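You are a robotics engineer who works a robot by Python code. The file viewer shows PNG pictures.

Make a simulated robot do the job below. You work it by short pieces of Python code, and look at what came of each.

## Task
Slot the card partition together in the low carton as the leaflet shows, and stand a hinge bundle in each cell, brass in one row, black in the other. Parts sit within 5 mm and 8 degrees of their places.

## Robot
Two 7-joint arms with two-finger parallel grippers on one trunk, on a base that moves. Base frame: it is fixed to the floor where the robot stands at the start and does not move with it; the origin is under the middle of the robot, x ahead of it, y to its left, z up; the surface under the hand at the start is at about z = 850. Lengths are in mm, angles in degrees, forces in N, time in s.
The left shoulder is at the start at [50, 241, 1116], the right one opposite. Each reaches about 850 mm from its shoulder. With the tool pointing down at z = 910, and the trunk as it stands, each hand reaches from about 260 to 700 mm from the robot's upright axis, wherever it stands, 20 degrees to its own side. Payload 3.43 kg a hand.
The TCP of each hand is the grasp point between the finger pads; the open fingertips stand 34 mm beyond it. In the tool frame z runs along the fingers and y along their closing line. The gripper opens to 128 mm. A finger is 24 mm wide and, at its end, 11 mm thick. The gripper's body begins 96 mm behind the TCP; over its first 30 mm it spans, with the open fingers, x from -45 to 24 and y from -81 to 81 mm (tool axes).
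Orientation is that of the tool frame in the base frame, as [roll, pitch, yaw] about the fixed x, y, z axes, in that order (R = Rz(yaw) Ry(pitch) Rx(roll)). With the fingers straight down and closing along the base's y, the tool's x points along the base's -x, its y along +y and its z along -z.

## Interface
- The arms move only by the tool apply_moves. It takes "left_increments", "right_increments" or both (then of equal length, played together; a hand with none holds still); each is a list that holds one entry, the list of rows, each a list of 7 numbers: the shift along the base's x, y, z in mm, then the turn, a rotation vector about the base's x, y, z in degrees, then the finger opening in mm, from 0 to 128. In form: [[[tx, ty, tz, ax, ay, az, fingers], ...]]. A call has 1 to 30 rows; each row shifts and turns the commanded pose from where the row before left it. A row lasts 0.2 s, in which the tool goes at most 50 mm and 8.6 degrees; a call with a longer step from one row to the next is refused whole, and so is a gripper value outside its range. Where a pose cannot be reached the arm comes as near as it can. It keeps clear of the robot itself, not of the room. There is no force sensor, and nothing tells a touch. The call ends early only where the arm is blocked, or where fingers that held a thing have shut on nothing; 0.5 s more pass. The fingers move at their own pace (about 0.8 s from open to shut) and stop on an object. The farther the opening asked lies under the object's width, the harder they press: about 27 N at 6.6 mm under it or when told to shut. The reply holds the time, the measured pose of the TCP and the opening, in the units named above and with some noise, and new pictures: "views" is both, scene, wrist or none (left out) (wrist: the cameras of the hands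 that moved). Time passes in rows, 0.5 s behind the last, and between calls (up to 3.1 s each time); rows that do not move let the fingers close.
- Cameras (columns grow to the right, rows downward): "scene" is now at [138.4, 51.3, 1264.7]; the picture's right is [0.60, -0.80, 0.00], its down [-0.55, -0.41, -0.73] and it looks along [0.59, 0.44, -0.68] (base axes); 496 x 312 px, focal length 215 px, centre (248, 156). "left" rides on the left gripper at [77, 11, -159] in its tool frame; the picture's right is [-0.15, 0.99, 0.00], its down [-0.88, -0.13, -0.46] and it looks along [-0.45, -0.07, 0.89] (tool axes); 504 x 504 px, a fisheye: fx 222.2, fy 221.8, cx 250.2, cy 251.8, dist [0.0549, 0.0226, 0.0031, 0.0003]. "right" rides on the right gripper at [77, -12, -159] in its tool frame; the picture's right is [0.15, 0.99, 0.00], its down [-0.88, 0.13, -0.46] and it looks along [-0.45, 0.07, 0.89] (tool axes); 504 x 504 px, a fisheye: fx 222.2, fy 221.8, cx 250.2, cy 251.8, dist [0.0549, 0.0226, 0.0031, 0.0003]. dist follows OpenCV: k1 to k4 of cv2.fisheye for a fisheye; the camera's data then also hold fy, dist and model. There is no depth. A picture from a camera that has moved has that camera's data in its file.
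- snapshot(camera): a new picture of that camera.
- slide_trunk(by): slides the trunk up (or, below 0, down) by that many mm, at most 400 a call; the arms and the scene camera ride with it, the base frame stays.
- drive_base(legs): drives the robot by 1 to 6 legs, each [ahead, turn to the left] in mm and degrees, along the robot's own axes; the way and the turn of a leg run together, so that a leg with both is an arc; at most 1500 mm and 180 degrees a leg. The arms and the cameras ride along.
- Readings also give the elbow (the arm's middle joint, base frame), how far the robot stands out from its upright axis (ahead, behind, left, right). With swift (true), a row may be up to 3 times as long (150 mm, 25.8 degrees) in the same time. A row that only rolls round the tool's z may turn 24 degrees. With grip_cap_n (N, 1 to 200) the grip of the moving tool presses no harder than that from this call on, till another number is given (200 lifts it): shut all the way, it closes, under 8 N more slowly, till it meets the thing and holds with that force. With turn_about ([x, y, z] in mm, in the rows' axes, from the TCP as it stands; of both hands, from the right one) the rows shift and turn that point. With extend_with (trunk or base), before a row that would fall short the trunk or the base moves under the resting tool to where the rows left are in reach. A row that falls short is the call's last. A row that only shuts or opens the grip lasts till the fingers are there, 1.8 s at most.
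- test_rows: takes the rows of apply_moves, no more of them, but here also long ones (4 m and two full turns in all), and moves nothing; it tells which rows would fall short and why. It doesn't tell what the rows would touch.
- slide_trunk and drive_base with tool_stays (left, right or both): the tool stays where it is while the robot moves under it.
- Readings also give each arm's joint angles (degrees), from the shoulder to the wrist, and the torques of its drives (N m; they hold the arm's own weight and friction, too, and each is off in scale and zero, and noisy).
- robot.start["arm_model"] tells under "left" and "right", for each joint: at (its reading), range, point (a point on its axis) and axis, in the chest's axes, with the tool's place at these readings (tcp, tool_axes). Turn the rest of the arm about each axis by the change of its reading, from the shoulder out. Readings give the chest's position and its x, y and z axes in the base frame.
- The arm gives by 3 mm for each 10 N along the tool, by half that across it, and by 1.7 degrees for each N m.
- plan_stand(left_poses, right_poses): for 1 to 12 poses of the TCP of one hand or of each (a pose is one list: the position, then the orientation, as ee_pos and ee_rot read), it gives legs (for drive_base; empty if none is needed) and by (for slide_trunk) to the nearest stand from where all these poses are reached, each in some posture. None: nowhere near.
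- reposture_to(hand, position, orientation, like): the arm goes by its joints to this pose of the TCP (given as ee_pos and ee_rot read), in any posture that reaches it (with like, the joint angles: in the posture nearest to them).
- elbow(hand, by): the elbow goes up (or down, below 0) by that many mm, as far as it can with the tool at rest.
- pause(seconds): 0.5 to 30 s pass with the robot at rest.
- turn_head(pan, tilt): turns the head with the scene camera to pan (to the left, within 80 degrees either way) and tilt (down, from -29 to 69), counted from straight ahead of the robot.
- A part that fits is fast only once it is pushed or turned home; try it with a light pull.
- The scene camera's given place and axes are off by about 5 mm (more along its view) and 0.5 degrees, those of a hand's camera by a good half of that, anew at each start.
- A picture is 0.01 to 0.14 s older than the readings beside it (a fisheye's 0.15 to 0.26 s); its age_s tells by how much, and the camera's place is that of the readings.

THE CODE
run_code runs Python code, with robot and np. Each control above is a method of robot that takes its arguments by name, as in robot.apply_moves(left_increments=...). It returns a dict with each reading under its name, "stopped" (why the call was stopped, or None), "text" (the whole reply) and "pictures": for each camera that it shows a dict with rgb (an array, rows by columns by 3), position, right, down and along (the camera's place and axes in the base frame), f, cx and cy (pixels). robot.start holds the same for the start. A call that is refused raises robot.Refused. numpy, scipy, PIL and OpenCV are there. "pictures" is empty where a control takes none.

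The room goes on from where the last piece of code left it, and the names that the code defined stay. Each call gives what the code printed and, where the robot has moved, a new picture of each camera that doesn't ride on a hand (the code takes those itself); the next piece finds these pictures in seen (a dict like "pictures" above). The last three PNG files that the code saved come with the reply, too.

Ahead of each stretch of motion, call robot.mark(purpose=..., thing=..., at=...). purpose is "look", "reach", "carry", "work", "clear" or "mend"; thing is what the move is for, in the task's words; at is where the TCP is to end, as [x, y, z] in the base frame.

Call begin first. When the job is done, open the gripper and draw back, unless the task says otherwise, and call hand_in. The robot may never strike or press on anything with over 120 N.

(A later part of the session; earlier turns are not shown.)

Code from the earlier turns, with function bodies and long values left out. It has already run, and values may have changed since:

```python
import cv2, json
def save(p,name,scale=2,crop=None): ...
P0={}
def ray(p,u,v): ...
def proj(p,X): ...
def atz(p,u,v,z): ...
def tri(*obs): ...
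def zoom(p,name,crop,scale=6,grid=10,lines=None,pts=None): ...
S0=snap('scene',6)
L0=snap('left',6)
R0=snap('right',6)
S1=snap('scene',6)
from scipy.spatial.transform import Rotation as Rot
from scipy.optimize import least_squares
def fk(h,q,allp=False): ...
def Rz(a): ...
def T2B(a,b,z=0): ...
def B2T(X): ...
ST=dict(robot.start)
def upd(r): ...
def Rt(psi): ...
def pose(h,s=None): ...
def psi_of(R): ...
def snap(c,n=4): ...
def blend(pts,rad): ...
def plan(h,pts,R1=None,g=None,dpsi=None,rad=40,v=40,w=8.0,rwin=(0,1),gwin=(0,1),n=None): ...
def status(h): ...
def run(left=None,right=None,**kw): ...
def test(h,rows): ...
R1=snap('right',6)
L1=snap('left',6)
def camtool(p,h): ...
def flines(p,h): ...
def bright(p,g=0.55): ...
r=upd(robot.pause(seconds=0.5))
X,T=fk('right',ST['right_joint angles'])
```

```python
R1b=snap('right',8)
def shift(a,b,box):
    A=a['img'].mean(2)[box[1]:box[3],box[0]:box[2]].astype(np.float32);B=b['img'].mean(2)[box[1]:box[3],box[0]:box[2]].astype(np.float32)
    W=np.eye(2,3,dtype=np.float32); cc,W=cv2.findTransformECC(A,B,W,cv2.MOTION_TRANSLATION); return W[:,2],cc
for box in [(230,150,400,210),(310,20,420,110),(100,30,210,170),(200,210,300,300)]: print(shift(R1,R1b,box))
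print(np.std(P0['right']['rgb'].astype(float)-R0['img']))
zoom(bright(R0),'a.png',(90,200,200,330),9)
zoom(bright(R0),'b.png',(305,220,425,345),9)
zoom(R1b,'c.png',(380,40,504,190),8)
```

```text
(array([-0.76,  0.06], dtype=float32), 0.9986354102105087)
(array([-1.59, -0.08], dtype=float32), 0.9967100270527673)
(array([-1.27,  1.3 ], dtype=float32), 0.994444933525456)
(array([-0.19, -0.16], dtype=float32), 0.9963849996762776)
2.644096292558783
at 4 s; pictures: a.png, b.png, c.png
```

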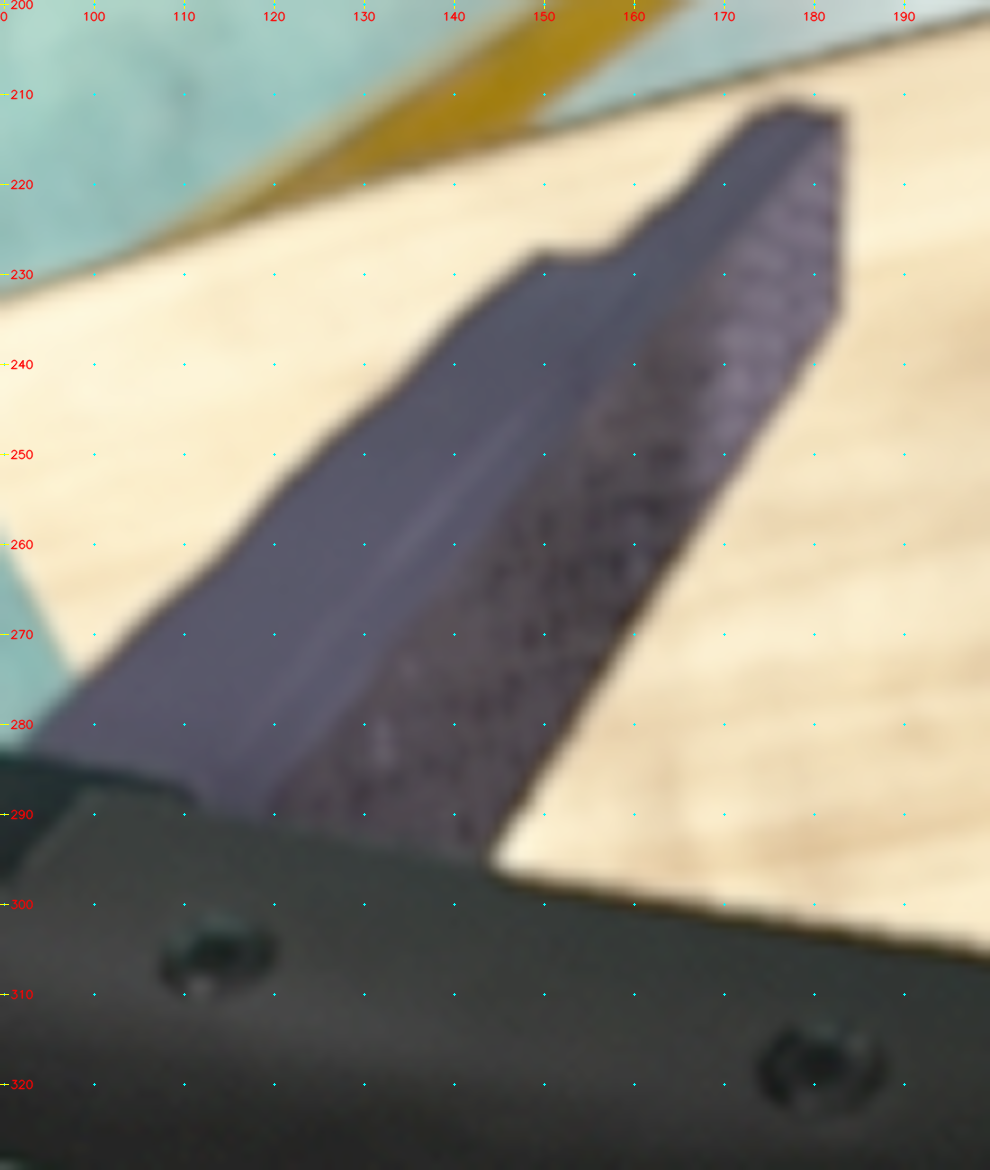

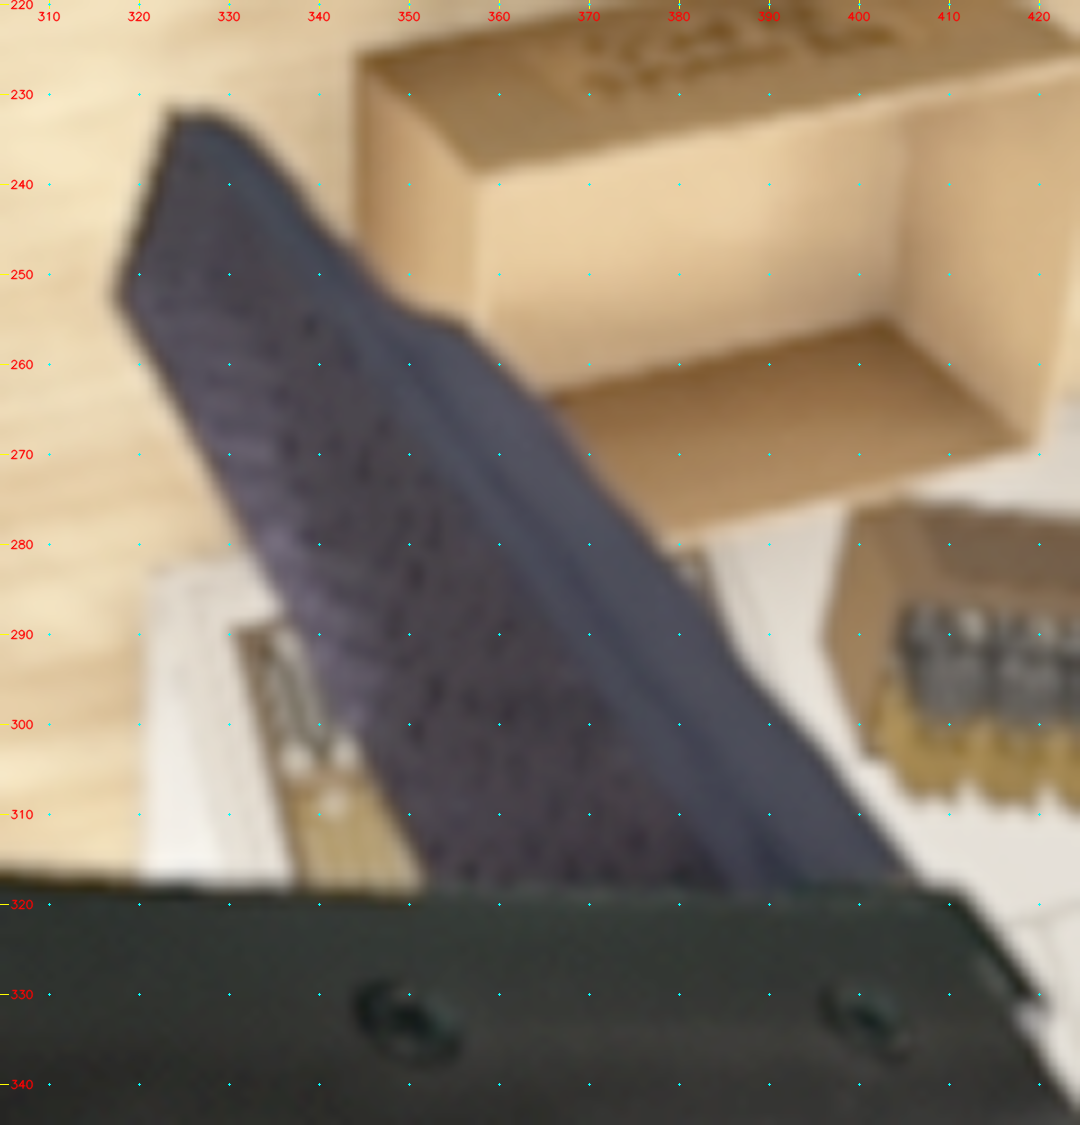

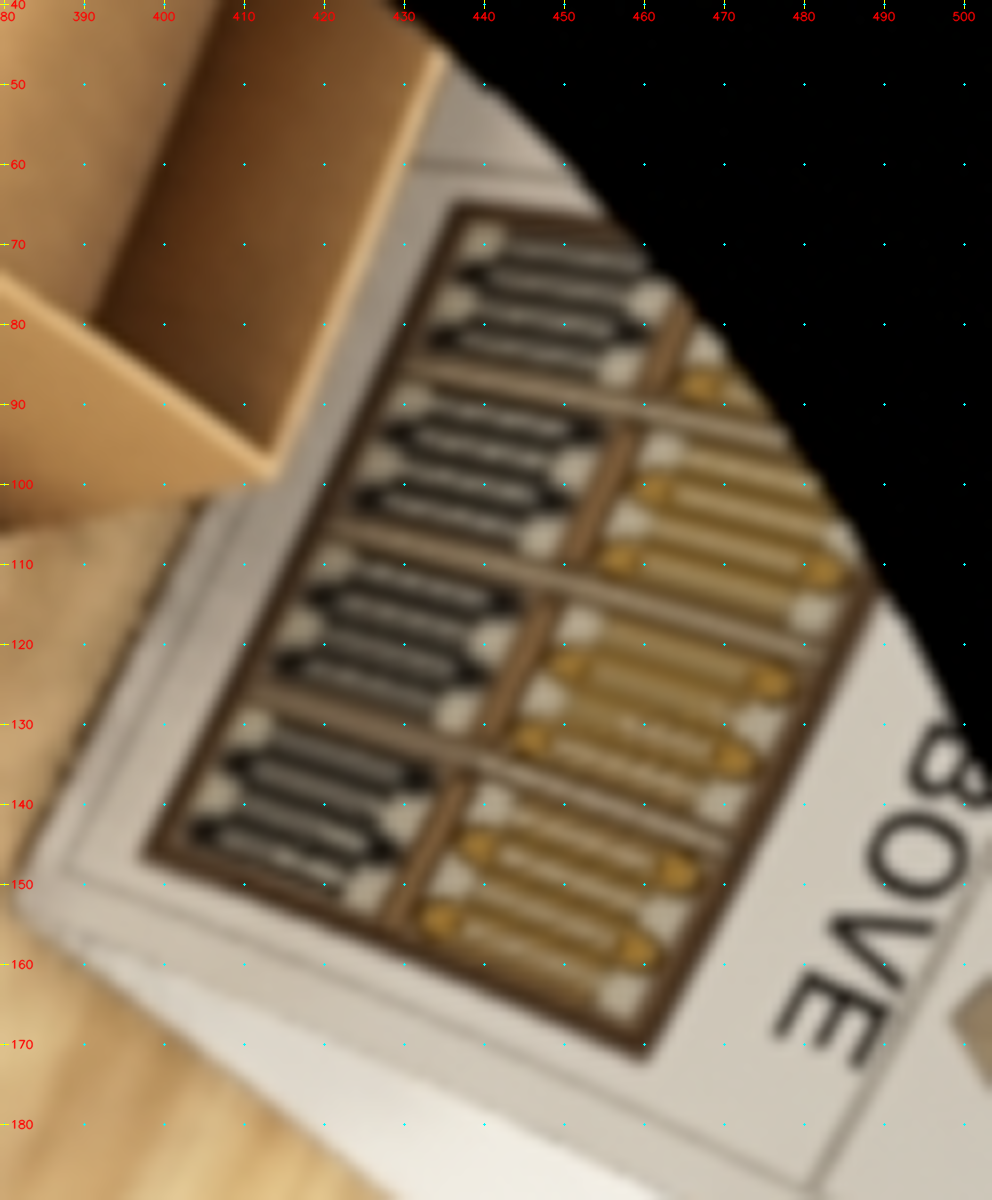

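```python
from scipy.ndimage import map_coordinates, gaussian_filter
PAR={};PRI={}
def addp(n,v,s):
    PAR[n]=np.atleast_1d(np.array(v,float)).copy();PRI[n]=(PAR[n].copy(),np.broadcast_to(np.array(s,float),PAR[n].shape).copy())
def rv(v): return cv2.Rodrigues(np.radians(np.asarray(v,float)))[0]
def Rz(a):
    c,s=np.cos(np.radians(a)),np.sin(np.radians(a)); return np.array([[c,-s,0],[s,c,0],[0,0,1.]])
def orth(M): return Rot.from_matrix(M).as_matrix()
NOM={'right':(np.array([77,-11.5,-159.]),orth([[0.1466,-0.8802,-0.4514],[0.9892,0.1308,0.0659],[0.001,-0.4562,0.8899]])),
     'left':(np.array([77,11.5,-159.]),orth([[-0.1466,-0.8802,-0.4514],[0.9892,-0.1308,-0.0659],[-0.001,-0.4562,0.8899]]))}
for c in ['right','left']: addp('m_'+c,np.zeros(6),[3,3,3,.4,.4,.4])
addp('m_scene',np.zeros(6),[5,5,8,.6,.6,.6])
VIEWS={}; USE_EE=[True]
def addview(n,p,s=None):
    p['name']=n;VIEWS[n]=p;addp('v_'+n,np.zeros(6),s or [1,1,1,.12,.12,.12])
def mount(c,P=PAR):
    t,C=NOM[c];m=P['m_'+c];return t+C@m[:3],C@rv(m[3:])
def toolpose(p,P=PAR):
    c=p['cam'];v=P.get('v_'+p.get('name',''),np.zeros(6))
    if USE_EE[0]: X,R=p[c+'_pose']
    else:
        if 'C' not in p: p['C']=orth(np.stack([p['right'],p['down'],p['along']],1))
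        R=p['C']@NOM[c][1].T;X=p['position']-R@NOM[c][0]
    return X+v[:3],rv(v[3:])@R
def cam(p,P=PAR):
    c=p['cam'];q=dict(p)
    if c=='scene':
        if 'C' not in p: p['C']=orth(np.stack([p['right'],p['down'],p['along']],1))
        v=P.get('v_'+p.get('name',''),np.zeros(6));m=P['m_scene'];X=p['position']+p['C']@m[:3]+v[:3];C=rv(v[3:])@p['C']@rv(m[3:])
    else:
        Xt,R=toolpose(p,P);t,M=mount(c,P);X=Xt+R@t;C=R@M
    q['position']=X;q['right'],q['down'],q['along']=C.T;return q
addp('ztab',850,5)
addp('carton',[434,364,21],[10,10,3]); addp('cdim',[103,157,71,3,3],[5,5,5,.7,.5]) # W,L,H,wall,floor
addp('sdim',[149,96,62,3.5,866],[5,5,5,.7,8]) # long L, cross L, H, T, z in rack
addp('s0',[473,82,32.5,0],[8,8,3,1.5]);addp('s1',[515,110,32.5,0],[8,8,3,1.5]);addp('s2',[556,137,32.5,0],[8,8,3,1.5]);addp('s3',[598,164,32.5,0],[15,15,3,1.5])
addp('fing',[11,34,1,0,0],[1.5,.7,2,.1,.02]) # half width, tip z, extra half gap, slope x, slope y
addp('screw',[12,-100,33,66],[10,10,10,10])
def cartpt(P,i,j,k,inner=0):
    W,L,H,t,fl=P['cdim'];c=P['carton']
    return np.array([c[0],c[1],P['ztab'][0]])+Rz(c[2])@np.array([i*(W/2-inner*t),j*(L/2-inner*t),H if k else inner*fl])
def strippt(P,n,i,j,k):
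    LL,CL,H,T,z=P['sdim'];s=P['s%d'%n]
    return np.array([s[0],s[1],z])+Rz(s[2])@rv([0,s[3],0])@np.array([i*T/2,j*(CL if n else LL)/2,k*H])
def fingpt(P,vn,sx,sy,dz=0):
    p=VIEWS[vn];X,R=toolpose(p,P);f=P['fing']
    return X+R@np.array([sx*(f[0]+f[3]*dz),sy*(p[p['cam']+'_w']/2+f[2]+f[4]*dz),f[1]-dz])
def screwpt(P,vn,k):
    X,R=toolpose(VIEWS[vn],P);s=P['screw'];return X+R@np.array([s[0],[-s[3],-s[2],s[2],s[3]][k],s[1]])
for n,p in [('S0',S0),('S1',S1),('L0',L0),('R0',R0),('R1',R1b)]: addview(n,p)
OBS=[]
def ob(vn,fn,uv,s=.6): OBS.append((vn,fn,np.array(uv,float),s))
C_=lambda *a:(lambda P:cartpt(P,*a)); S_=lambda *a:(lambda P:strippt(P,*a))
for a,o in [((-1,1,1),dict(S0=(181.5,149.3),L0=(223.7,187),R0=(427,225.5))),((-1,-1,1),dict(S0=(243,160.5),L0=(153.3,231),R0=(357,239),R1=(330.7,48.5))),
            ((1,1,1),dict(S0=(199.7,124.8),L0=(254,238.8),R0=(420.5,270))),((1,-1,1),dict(S0=(254.3,133.2),L0=(182,273.5),R1=(414.3,99.7))),
            ((-1,1,0),dict(S0=(186.8,169),L0=(228,180.7),R0=(406.5,214))),((-1,-1,0),dict(S0=(243.5,181),R0=(344,225.5),R1=(312.2,69.3))),((1,-1,0),dict(R1=(379.6,106.3)))]:
    for vn,uv in o.items(): ob(vn,C_(*a),uv)
for a,o in [((0,0,1,1),dict(S0=(296,179),R0=(290.5,240),S1=(166.7,179.7),L0=(102.5,250.5),R1=(261.7,148.3))),((0,0,-1,1),dict(S0=(371.5,182.3),R0=(212.5,270.7),S1=(230,148.7),L0=(78,286))),
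            ((0,0,0,1),dict(R1=(250.7,221),R0=(250.2,257))),
            ((0,-1,1,0),dict(S0=(292.5,198.7),R0=(285,225.7),S1=(175.3,198.8))),((0,-1,-1,0),dict(S0=(360,202),R0=(217,253.3),S1=(232,168.5))),
            ((1,0,1,1),dict(S0=(306,162.3),R0=(286.5,269),S1=(169.3,160),L0=(114,274),R1=(305.7,183))),((1,0,-1,1),dict(S0=(350.5,164),R0=(237.5,287),S1=(209.5,142),L0=(96.5,295))),
            ((2,0,1,1),dict(S0=(303,148),R0=(294.5,289),S1=(161.5,147),R1=(348.8,192.3))),((2,0,-1,1),dict(S0=(344.5,149.3),R0=(248.5,304.5),S1=(199.7,131.3),R1=(324.2,269.3))),
            ((3,0,1,1),dict(S0=(303,135),R0=(301.7,306),S1=(154.3,135.7),R1=(385.3,201.8))),((3,0,-1,1),dict(S0=(339.3,136.3),S1=(191,122),R1=(358.6,273.5)))]:
    for vn,uv in o.items(): ob(vn,S_(*a),uv)
F_=lambda *a:(lambda P:fingpt(P,*a))
for vn,a,uv in [('R0',(1,-1),(183.7,211.5)),('R0',(-1,-1),(183.3,234.7)),('R0',(1,1),(323,231)),('R0',(-1,1),(317.2,252.5)),('R1',(-1,1),(267.4,246)),('R1',(1,1),(271.2,222.5)),('R1',(1,-1),(238.7,218))]: ob(vn,F_(vn,*a),uv,.4)
for k,uv in enumerate([(113.5,305.5),(181,318.5),(350,333),(400.5,333)]): ob('R0',(lambda P,k=k:screwpt(P,'R0',k)),uv,.7)
def solve(names,resfn,loss='soft_l1',show=True):
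    x0=np.concatenate([PAR[n] for n in names]);idx=np.cumsum([0]+[len(PAR[n]) for n in names])
    mu=np.concatenate([PRI[n][0] for n in names]);sg=np.concatenate([PRI[n][1] for n in names])
    def un(x):
        P=dict(PAR)
        for i,n in enumerate(names):P[n]=x[idx[i]:idx[i+1]]
        return P
    def F(x):
        r=resfn(un(x)); r=np.sign(r)*np.sqrt(4*np.log1p(r*r/4)) if loss=='cauchy' else np.sign(r)*np.sqrt(8*(np.sqrt(1+r*r/4)-1))
        return np.r_[r,(x-mu)/sg]
    def J(x):
        f0=F(x);return np.stack([(F(x+1e-4*e)-f0)/1e-4 for e in np.eye(len(x))],1)
    s=least_squares(F,x0,jac=J,x_scale=sg,max_nfev=15,ftol=1e-5)
    PAR.update(un(s.x));sd=np.sqrt(np.diag(np.linalg.inv(s.jac.T@s.jac)))
    if show:
        print('cost %.1f n %d'%(s.cost,len(s.fun)))
        for i,n in enumerate(names):print(n,PAR[n],'+-',sd[idx[i]:idx[i+1]])
    return s
def ptres(P,obs=None):
    cs={}
    out=[]
    for vn,fn,uv,s in (OBS if obs is None else obs):
        if vn not in cs: cs[vn]=cam(VIEWS[vn],P)
        out.append((proj(cs[vn],fn(P))[0]-uv)/s)
    return np.concatenate(out) if out else np.zeros(0)
for u in [False,True]:
    USE_EE[0]=u; solve(list(PAR),ptres)
```

```text
cost 33.9 n 231
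m_right [-2.87 -0.61  4.55  0.05  0.09  0.12] +- [0.68 0.82 1.14 0.21 0.18 0.11]
m_left [-0.92 -1.61 -0.16  0.33 -0.12 -0.2 ] +- [2.31 2.15 2.24 0.29 0.26 0.22]
m_scene [ 0.31 -1.23 -3.41 -0.29  0.07  0.64] +- [2.7  2.85 1.96 0.3  0.29 0.2 ]
ztab [850.06] +- [2.31]
carton [433.54 361.92  20.4 ] +- [1.19 1.49 0.25]
cdim [105.4  158.49  71.59   3.     3.  ] +- [0.81 1.01 1.05 0.7  0.5 ]
sdim [150.74  97.23  66.22   3.53 861.19] +- [1.04 0.77 1.61 0.69 2.61]
s0 [470.84  80.4   32.49   0.21] +- [1.38 0.97 0.31 0.89]
s1 [513.17 107.77  32.27  -0.11] +- [1.94 1.27 0.59 1.47]
s2 [554.79 134.31  31.94  -0.1 ] +- [2.08 1.29 0.54 1.47]
s3 [596.9  160.4   32.46  -0.03] +- [2.33 1.41 0.65 1.49]
fing [11.57 33.75  0.74  0.    0.  ] +- [0.17 0.67 0.27 0.1  0.02]
screw [  23.41 -104.97   28.61   52.27] +- [1.7  1.82 0.9  1.61]
v_S0 [-0.03 -0.2  -0.07 -0.02  0.03 -0.02] +- [0.92 0.94 0.93 0.11 0.11 0.11]
v_S1 [ 0.15  0.12  0.14  0.02 -0.02 -0.  ] +- [0.93 0.92 0.94 0.11 0.11 0.11]
v_L0 [-0.18 -0.08 -0.07 -0.01  0.02  0.01] +- [0.97 0.98 0.98 0.12 0.12 0.12]
v_R0 [-0.06  0.34 -0.02 -0.02  0.    0.01] +- [0.84 0.81 0.88 0.11 0.11 0.1 ]
v_R1 [ 0.21 -0.04  0.09  0.   -0.02 -0.02] +- [0.83 0.79 0.87 0.12 0.12 0.11]
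cost 35.2 n 231
m_right [-3.12 -0.97  4.68 -0.05  0.16  0.12] +- [0.68 0.82 1.14 0.21 0.18 0.11]
m_left [-0.88 -0.73 -0.35  0.25 -0.1  -0.26] +- [2.31 2.16 2.25 0.29 0.26 0.22]
m_scene [ 1.02 -1.12 -3.4  -0.27  0.08  0.6 ] +- [2.7  2.86 1.96 0.3  0.29 0.2 ]
ztab [848.61] +- [2.31]
carton [434.53 362.05  20.51] +- [1.19 1.5  0.25]
cdim [105.69 158.98  71.77   3.     3.  ] +- [0.81 1.01 1.05 0.7  0.5 ]
sdim [151.3   97.69  66.35   3.53 859.75] +- [1.05 0.77 1.62 0.69 2.62]
s0 [472.35  79.76  32.57   0.22] +- [1.38 0.97 0.31 0.89]
s1 [514.78 107.26  32.34  -0.06] +- [1.94 1.27 0.59 1.47]
s2 [556.58 133.96  32.05  -0.05] +- [2.08 1.29 0.54 1.47]
s3 [598.93 160.23  32.6   -0.01] +- [2.33 1.41 0.65 1.49]
fing [11.56 33.72  0.71 -0.   -0.  ] +- [0.17 0.67 0.26 0.1  0.02]
screw [  22.99 -104.23   28.94   52.86] +- [1.68 1.8  0.89 1.59]
v_S0 [-0.15 -0.25 -0.16 -0.03  0.04 -0.01] +- [0.92 0.94 0.93 0.11 0.11 0.11]
v_S1 [ 0.28  0.06  0.22  0.01 -0.04 -0.01] +- [0.93 0.92 0.94 0.11 0.11 0.11]
v_L0 [-0.1  -0.08 -0.   -0.01  0.02  0.02] +- [0.97 0.98 0.98 0.12 0.12 0.12]
v_R0 [ 0.14  0.99  0.23  0.02 -0.01 -0.  ] +- [0.84 0.81 0.88 0.11 0.11 0.1 ]
v_R1 [-0.16 -0.55 -0.13 -0.01 -0.   -0.  ] +- [0.83 0.79 0.87 0.12 0.12 0.11]
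at 4 s; pictures: none, as the robot has not moved
```

```python
for u in [True,False]:
    USE_EE[0]=u; solve(list(PAR),ptres,show=False)
    Xt,Rtt=toolpose(VIEWS['R1']); top=strippt(PAR,0,0,0,1); print(Xt,psi_of(Rtt),top-Xt)
d=top-Xt+[0,0,4]
tgt=pose('right')[0]+d+[-0.3,-0.3,0]
robot.mark(purpose='reach',thing='long strip of the card partition',at=tgt.round(1).tolist())
r=run(right=plan('right',[tgt],Rt(-57.55),g=20,v=22))
def settle(): upd(robot.pause(seconds=0.5))
settle();status('right')
R2=snap('right',6);addview('R2',R2)
def boxlines(fn,col=(0,255,0)):
    L=[]
    for k in [0,1]:
        for a,b in [((-1,-1),(-1,1)),((-1,1),(1,1)),((1,1),(1,-1)),((1,-1),(-1,-1))]: L.append((fn(*a,k),fn(*b,k),col))
    for a in [(-1,-1),(-1,1),(1,1),(1,-1)]: L.append((fn(*a,0),fn(*a,1),col))
    return L
Ls=sum([boxlines(lambda i,j,k:strippt(PAR,n,i,j,k))[4:8] for n in range(4)],[])
zoom(cam(R2),'a.png',(185,130,435,330),5,lines=Ls)
print(toolpose(R2)[0],camtool(R2,'right')[0])
```

```text
[473.14  82.85 998.77] -57.60004533034054 [ -0.56  -2.95 -72.66]
[471.99  82.99 998.85] -57.604790763687795 [ -0.94  -2.45 -71.43]
right t 5.6 X [472.5  79.9 932.1] T [469.75 -94.74 932.1 ] psi -57.50 zaxis [-0.14  0.03] w 21.1 
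   q [103.7, -5.2, -100.2, 66.0, -72.8, 85.3, -53.2] tq [13.09, 1.28, 4.78, -2.37, -0.2, 0.04, 0.04] chest [-0.1, -0.3, 1117.5]
right t 6.1 X [472.7  79.7 931.9] T [469.87 -94.99 931.9 ] psi -57.50 zaxis [-0.05  0.08] w 21.1 
   q [103.6, -5.1, -100.2, 66.1, -72.8, 85.2, -53.2] tq [13.09, 0.91, 4.77, -2.74, -0.07, 0.14, -0.02] chest [-0.1, -0.3, 1117.5]
[471.48  80.61 931.66] [  78.36  -12.39 -158.76]
at 6 s; pictures: scene, a.png
```

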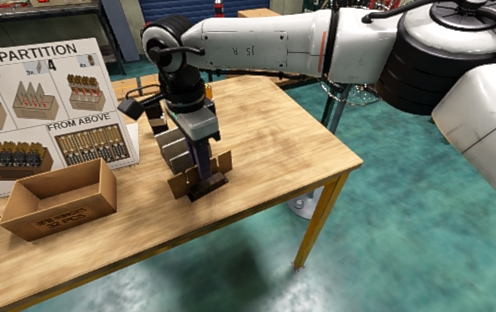

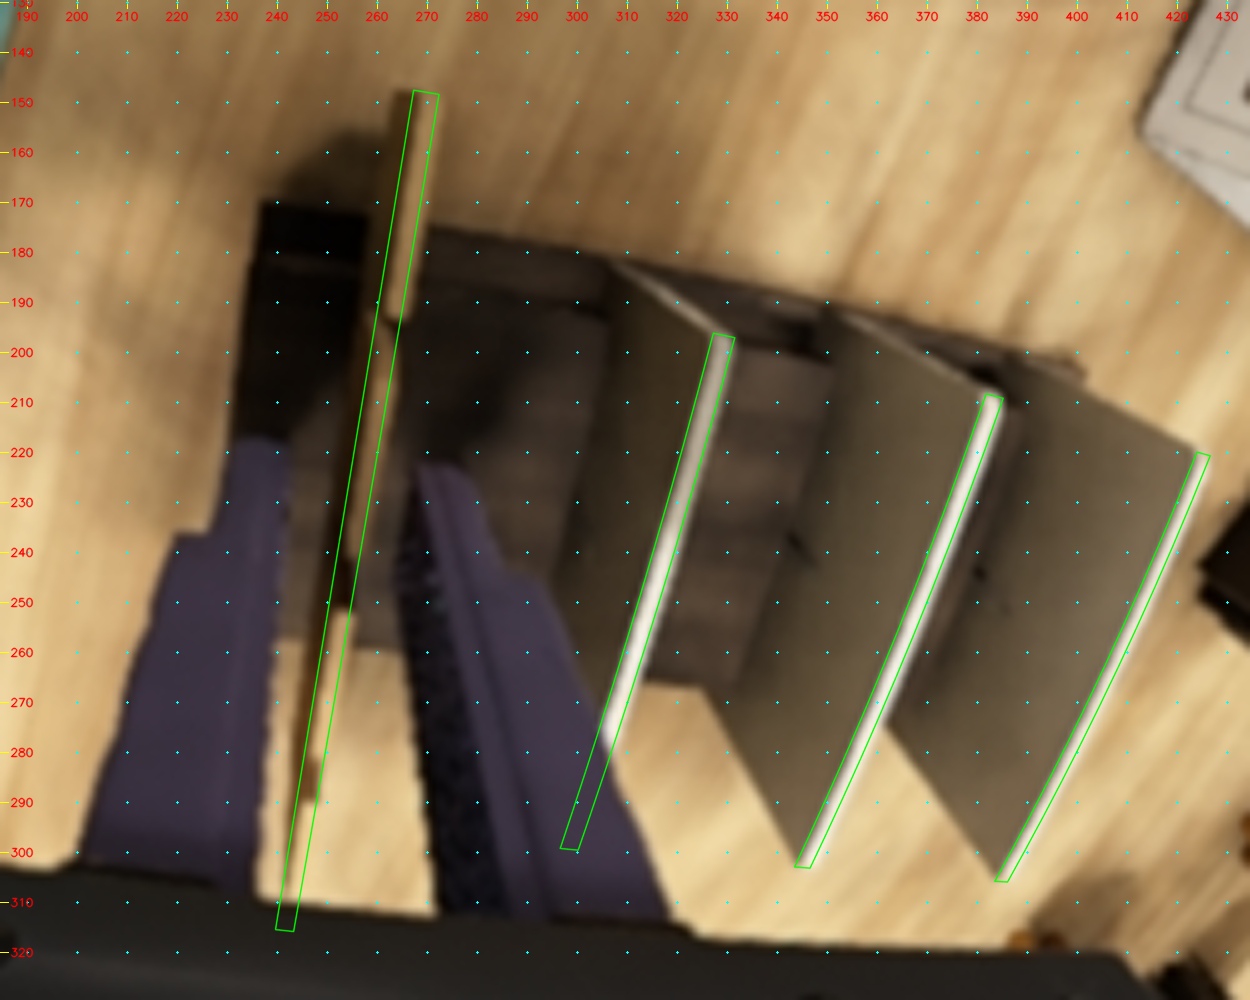

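```python
r=run(right=[[0,0,0,0,0,0,0]])
R3=snap('right',4)
X=pose('right')[0]
robot.mark(purpose='carry',thing='long strip of the card partition',at=[433.5,362,923])
if 1<ST['right_gripper_width']<6:
    r=run(right=plan('right',[X+[0,0,110]],v=30))
    settle();R4=snap('right',6);addview('R4',R4)
    save(R4,'b.png',2)
    zoom(bright(R4,.8),'c.png',(215,135,305,320),6)
zoom(bright(R3,.8),'a.png',(215,135,305,320),6)
```

```text
right t 6.8 X [472.9  80.  931.9] T [470.16 -94.79 931.9 ] psi -57.50 zaxis [-0.01 -0.36] w 2.2 
   q [103.7, -5.6, -100.4, 65.5, -72.8, 85.7, -53.3] tq [13.09, 0.64, 4.71, -2.18, -0.06, 0.14, 0.01] chest [-0.1, -0.3, 1117.5]
right t 8.4 X [ 473.7   80.2 1044.2] T [ 470.98  -94.89 1044.2 ] psi -57.50 zaxis [-0.01 -0.36] w 2.1 
   q [114.0, -7.9, -95.0, 56.5, -65.8, 96.7, -57.8] tq [12.83, 1.69, 4.07, -3.18, -0.16, 0.18, 0.04] chest [-0.5, 0.6, 1116.8]
at 9 s; pictures: scene, b.png, c.png, a.png
```

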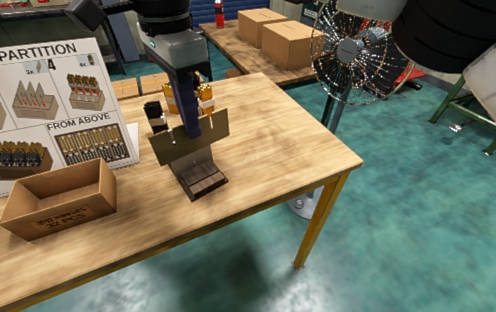

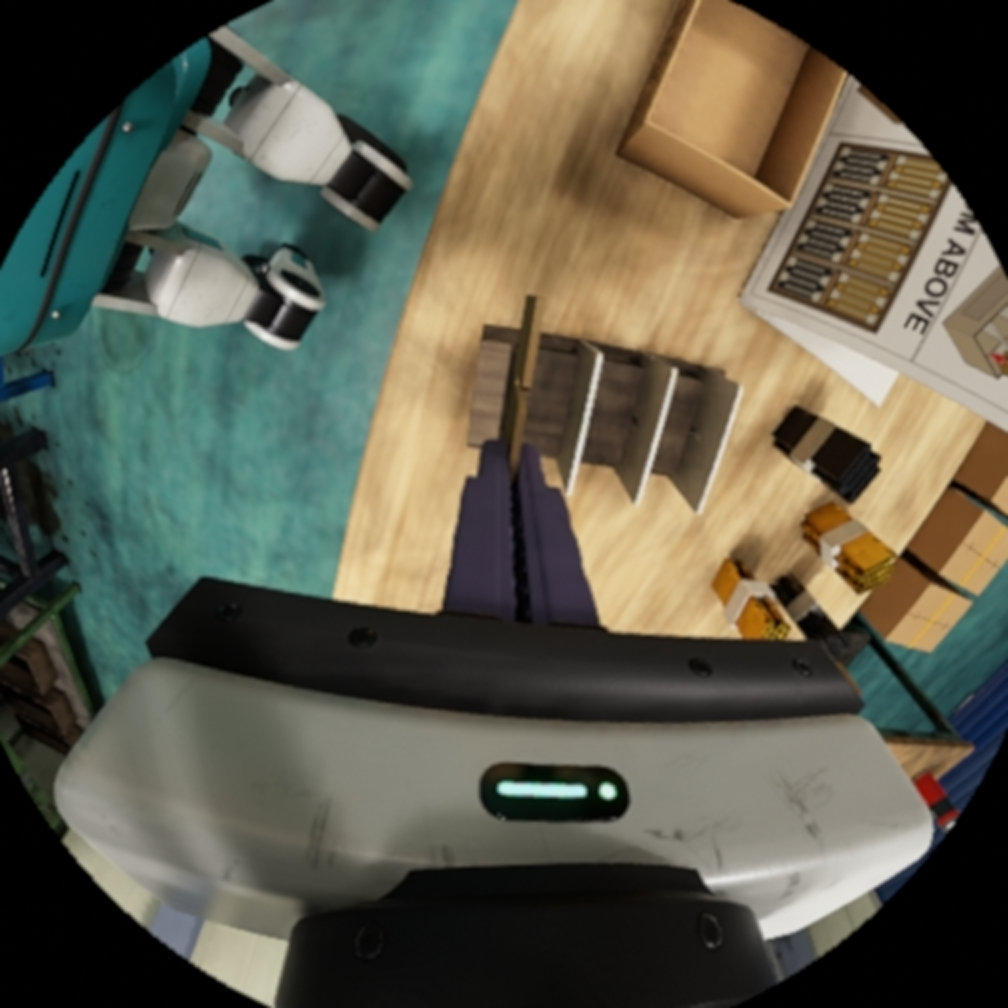

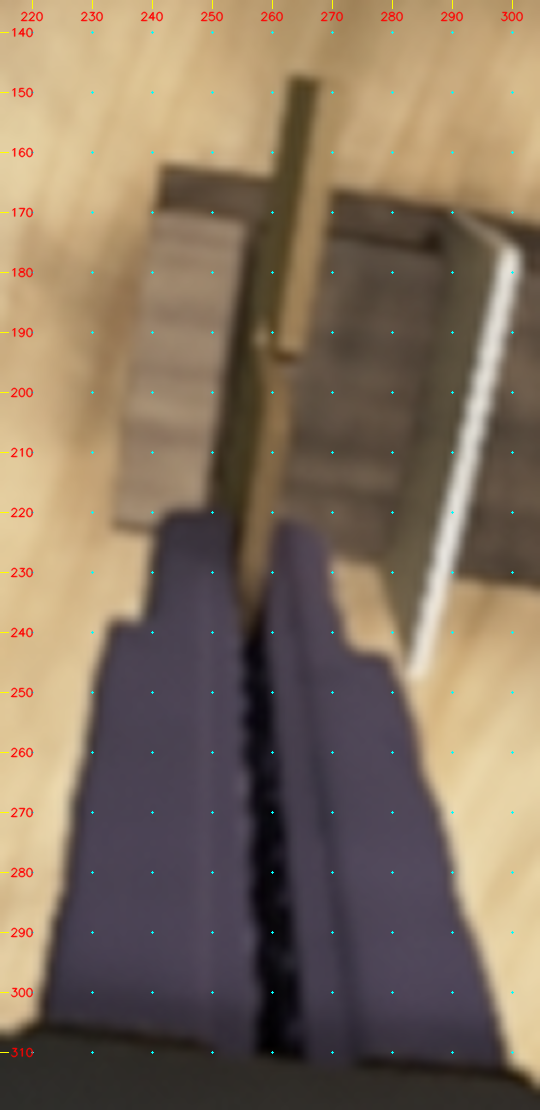

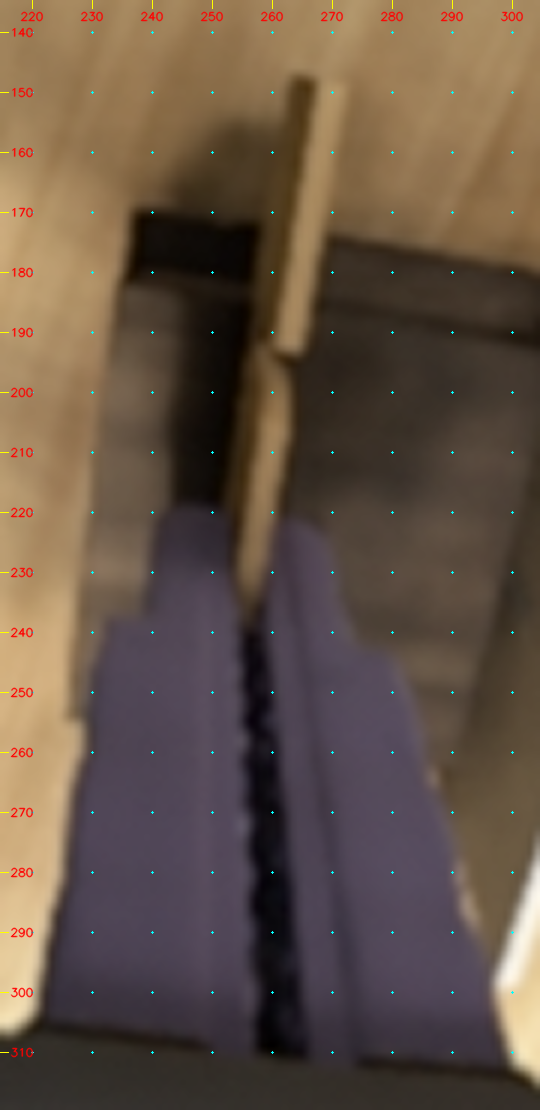

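```python
S3=snap('scene',8);addview('S3',S3);L2=snap('left',6)
zoom(bright(S3,.8),'a.png',(140,70,245,205),8)
zoom(bright(R4,.8),'b.png',(345,170,504,335),7)
save(L2,'c.png',2)
print(toolpose(R4)[0],pose('right')[0])
```

```text
[ 470.87   81.73 1042.09] [ 473.8   80.2 1043.9]
at 9 s; pictures: a.png, b.png, c.png
```

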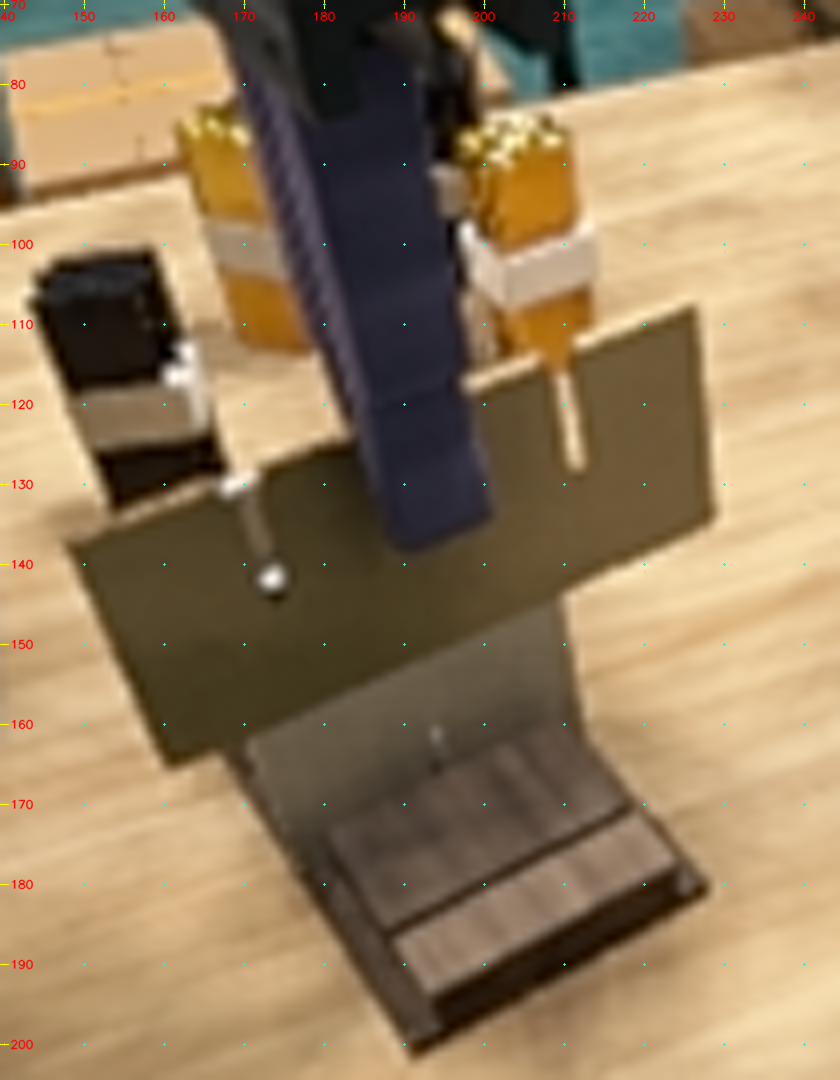

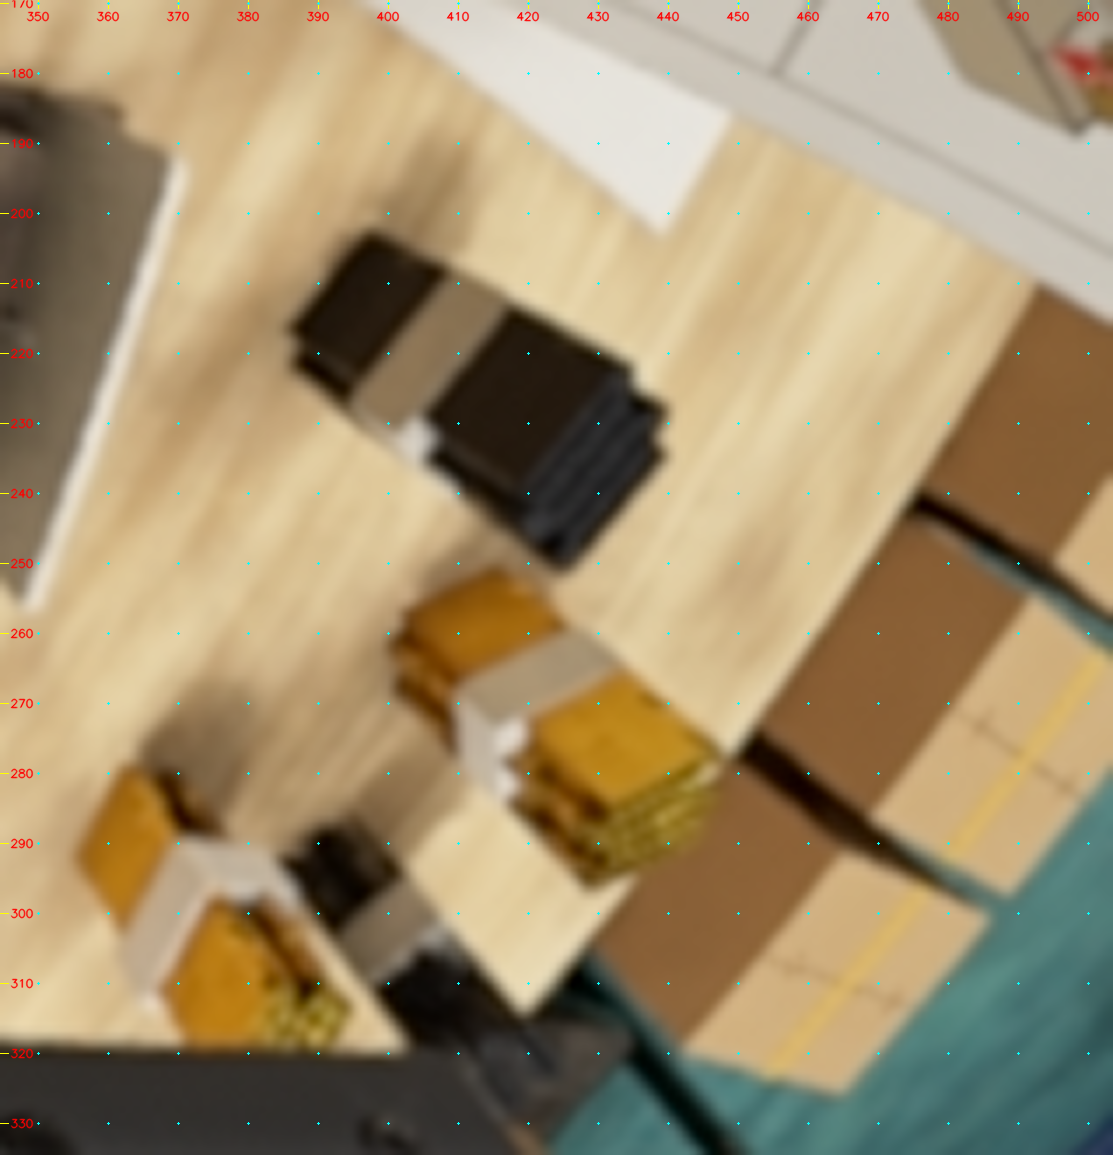

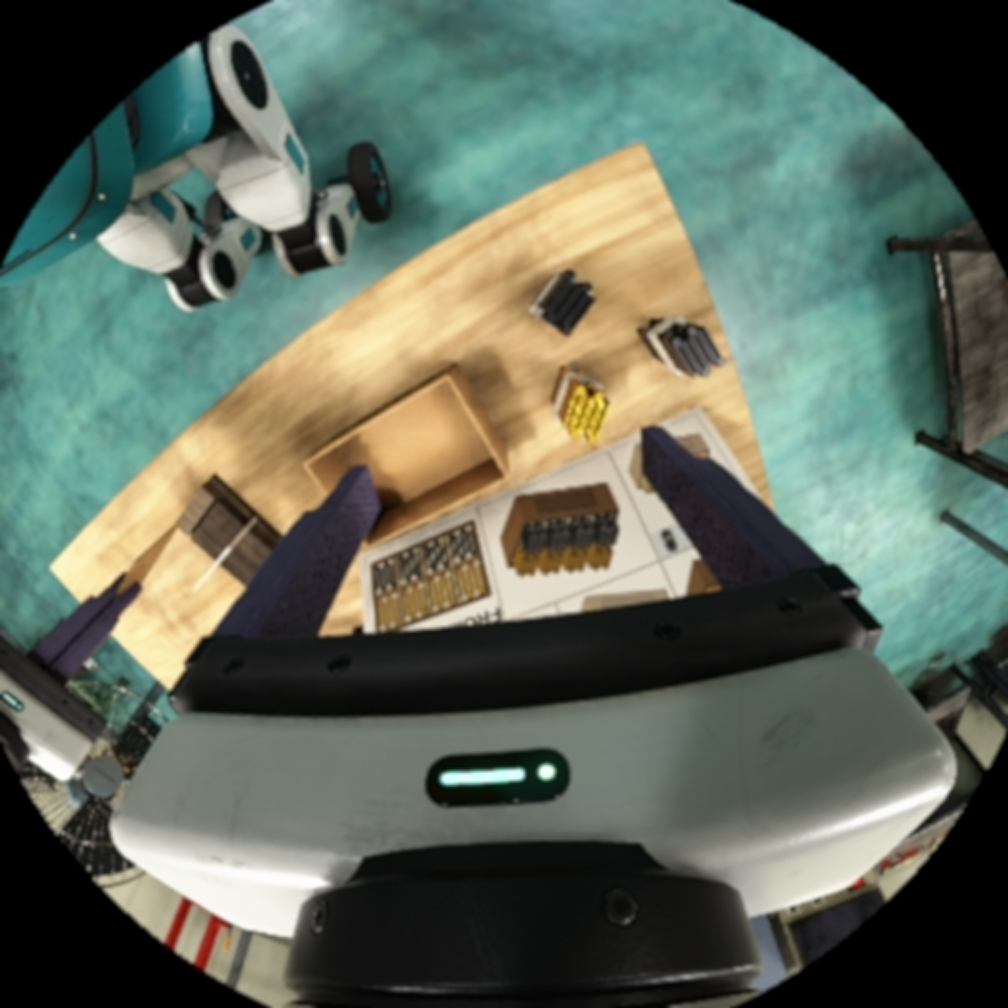

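```python
cS0,cS1,cL0,cR0,cR1,cR4=[cam(VIEWS[n]) for n in ['S0','S1','L0','R0','R1','R4']]
A=tri((cS0,277,150),(cL0,180,277),(cR0,321,284),(cR1,380.5,152))
B=tri((cS0,154.5,125),(cL0,349,203))
C=tri((cS0,277.3,111.7),(cR1,460.5,172.5),(cR4,439,166))
D=tri((cS0,232,104),(cL0,245.3,297.3),(cS1,54,135))
E=tri((cS0,158,26),(cR0,503,366))
for q in [A,B,C,D,E]: print(B2T(q[0]),q[1])
Q=np.array([A[0],B[0],C[0],D[0]]);LP=Q.mean(0);LN=np.linalg.svd(Q-LP)[2][2];LN*=np.sign(LN[2]);print(LN,np.degrees(np.arcsin(LN[2])))
def onleaf(p,u,v):
    d=ray(p,u,v);return p['position']+d*((LP-p['position'])@LN)/(d@LN)
LTR=onleaf(cS0,298,37);LTL=onleaf(cS0,158,26);LBR=A[0];LBL=B[0];print(LTR,B2T(LTR),LTL,B2T(LTL))
x=np.array([2.,-1,0]);hd=0
for L,tn in [(80,0),(92,42)]:
    for i in range(6):
        x=x+Rz(hd+tn/12)@[L/6,0,0];hd+=tn/6
        rp=[x+Rz(hd)@(np.array([421,65,1042])+Rt(-111.6)@np.array(t)) for t in [(75,0,71),(-75,0,71),(0,105,-100),(110,0,-150)]]
        lp=x+Rz(hd)@np.array([390,542,1093])
        print(B2T(x)[:2],hd,[int((p-LP)@LN) for p in rp+[lp]])
rows=plan('right',[[421,65,1044]],Rt(-111.6));test('right',rows)
```

```text
[614.84  44.09 853.7 ] [array([-0.7,  0.1]), array([-0.3,  0.3]), array([ 0.1, -0.6]), array([0.5, 1.5])]
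[640.16 463.04 849.7 ] [array([ 0.1, -0. ]), array([ 0.1, -0.2])]
[674.45  59.87 943.9 ] [array([-0.2, -0.1]), array([ 0.4, -0.5]), array([-0.8,  0.9])]
[676.9  192.93 948.6 ] [array([ 0.4, -0.4]), array([ 0.1, -0.2]), array([-0.2,  0.4])]
[ 855.05  503.84 1094.2 ] [array([0.1, 0.3]), array([0.3, 0.3])]
[-0.82 -0.26  0.51] 30.44976852020973
[ 703.83  308.87 1111.85] [ 767.77   36.13 1111.85] [ 575.06  712.57 1110.51] [ 792.23  459.16 1110.51]
[13.96 -6.43] 0.0 [171, 253, 228, 264, 175]
[ 26.4  -11.21] 0.0 [160, 242, 217, 253, 164]
[ 38.85 -15.99] 0.0 [149, 231, 206, 242, 153]
[ 51.3  -20.76] 0.0 [138, 220, 195, 231, 142]
[ 63.75 -25.54] 0.0 [127, 209, 184, 220, 131]
[ 76.2  -30.32] 0.0 [116, 198, 173, 209, 120]
[ 90.82 -34.93] 7.0 [106, 174, 150, 201, 153]
[105.9  -37.72] 14.0 [101, 156, 133, 200, 191]
[121.2  -38.66] 21.0 [102, 142, 122, 204, 235]
[136.5  -37.72] 28.0 [108, 133, 119, 214, 283]
[151.58 -34.93] 35.0 [120, 130, 122, 230, 336]
[166.21 -30.32] 42.0 [138, 132, 131, 252, 391]
9 rows: every row is in reach
at 9 s; pictures: scene
```

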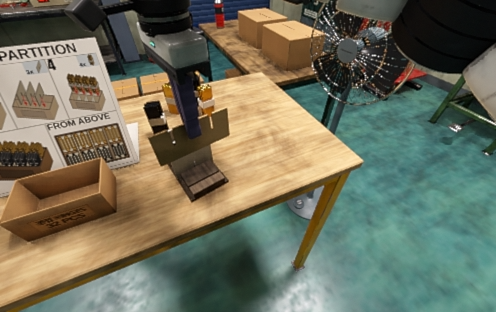

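```python
robot.mark(purpose='carry',thing='long strip of the card partition',at=[433.5,362,923])
r=run(right=rows)
r=upd(robot.drive_base(legs=[[80,0],[92,42]]));print(r['text'])
settle();status('right')
R5=snap('right',6);addview('R5',R5,[3,3,1,.12,.12,.4]);S4=snap('scene',6);addview('S4',S4,[3,3,1,.12,.12,.4])
def cartlines(): return boxlines(lambda i,j,k:cartpt(PAR,i,j,k))+boxlines(lambda i,j,k:cartpt(PAR,i,j,k,1),(0,200,255))
zoom(cam(R5),'a.png',(170,110,350,310),6,lines=cartlines());save(R5,'b.png',2);save(S4,'c.png',3)
print(toolpose(R5)[0],pose('right')[0])
```

```text
right t 11.1 X [ 420.3   65.8 1042.8] T [ 415.96  -89.19 1042.8 ] psi -111.70 zaxis [ 0.19 -0.07] w 2.1 
   q [120.0, -0.7, -98.2, 75.3, -59.1, 90.1, 5.5] tq [11.93, 2.14, 4.4, -3.71, -0.06, 0.06, 0.01] chest [-0.5, 0.6, 1116.8]
time: 14.3
left_ee_pos: [139.7, 626.8, 1128.2]
left_ee_rot: [180.0, 0.0, -138.4]
left_gripper_width: 128.0
left_joint angles: [-6.4, 122.7, 21.7, 88.5, 123.0, -102.7, 10.5]
left_joint torques: [6.2, 7.35, 7.59, -2.32, 0.1, -0.15, 0.12]
left_elbow: [-100.5, 462.7, 1286.6]
right_ee_pos: [435.4, 360.2, 1043.5]
right_ee_rot: [179.8, 0.0, 109.9]
right_gripper_width: 2.1
right_joint angles: [120.8, -0.8, -99.4, 75.3, -58.0, 89.3, 4.8]
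right_joint torques: [10.96, 1.93, 4.45, -4.27, -0.07, 0.23, -0.03]
right_elbow: [545.4, 77.9, 1274.1]
trunk travel left (down, up): [-288.0, 113.0]
robot x, y, heading: [164.3, 33.1, 41.4]
stands out: [490.0, 280.0, 564.0, 292.0]
chest position: [164.0, 32.2, 1117.1]
chest axes: [[0.7495, 0.662, -0.0001], [-0.662, 0.7495, -0.0001], [0.0, 0.0002, 1.0]]
head pan, tilt: [-3.0, 45.0]
right t 14.8 X [ 435.4  360.2 1043.4] T [ 535.57  180.24 1043.4 ] psi -70.10 zaxis [0.19 0.07] w 2.1 
   q [120.8, -0.8, -99.4, 75.2, -58.0, 89.3, 4.8] tq [11.19, 1.83, 4.44, -4.05, -0.11, 0.11, 0.0] chest [164.1, 32.1, 1117.2]
[ 435.58  359.31 1043.27] [ 435.4  360.2 1043.4]
at 15 s; pictures: scene, a.png, b.png, c.png
```

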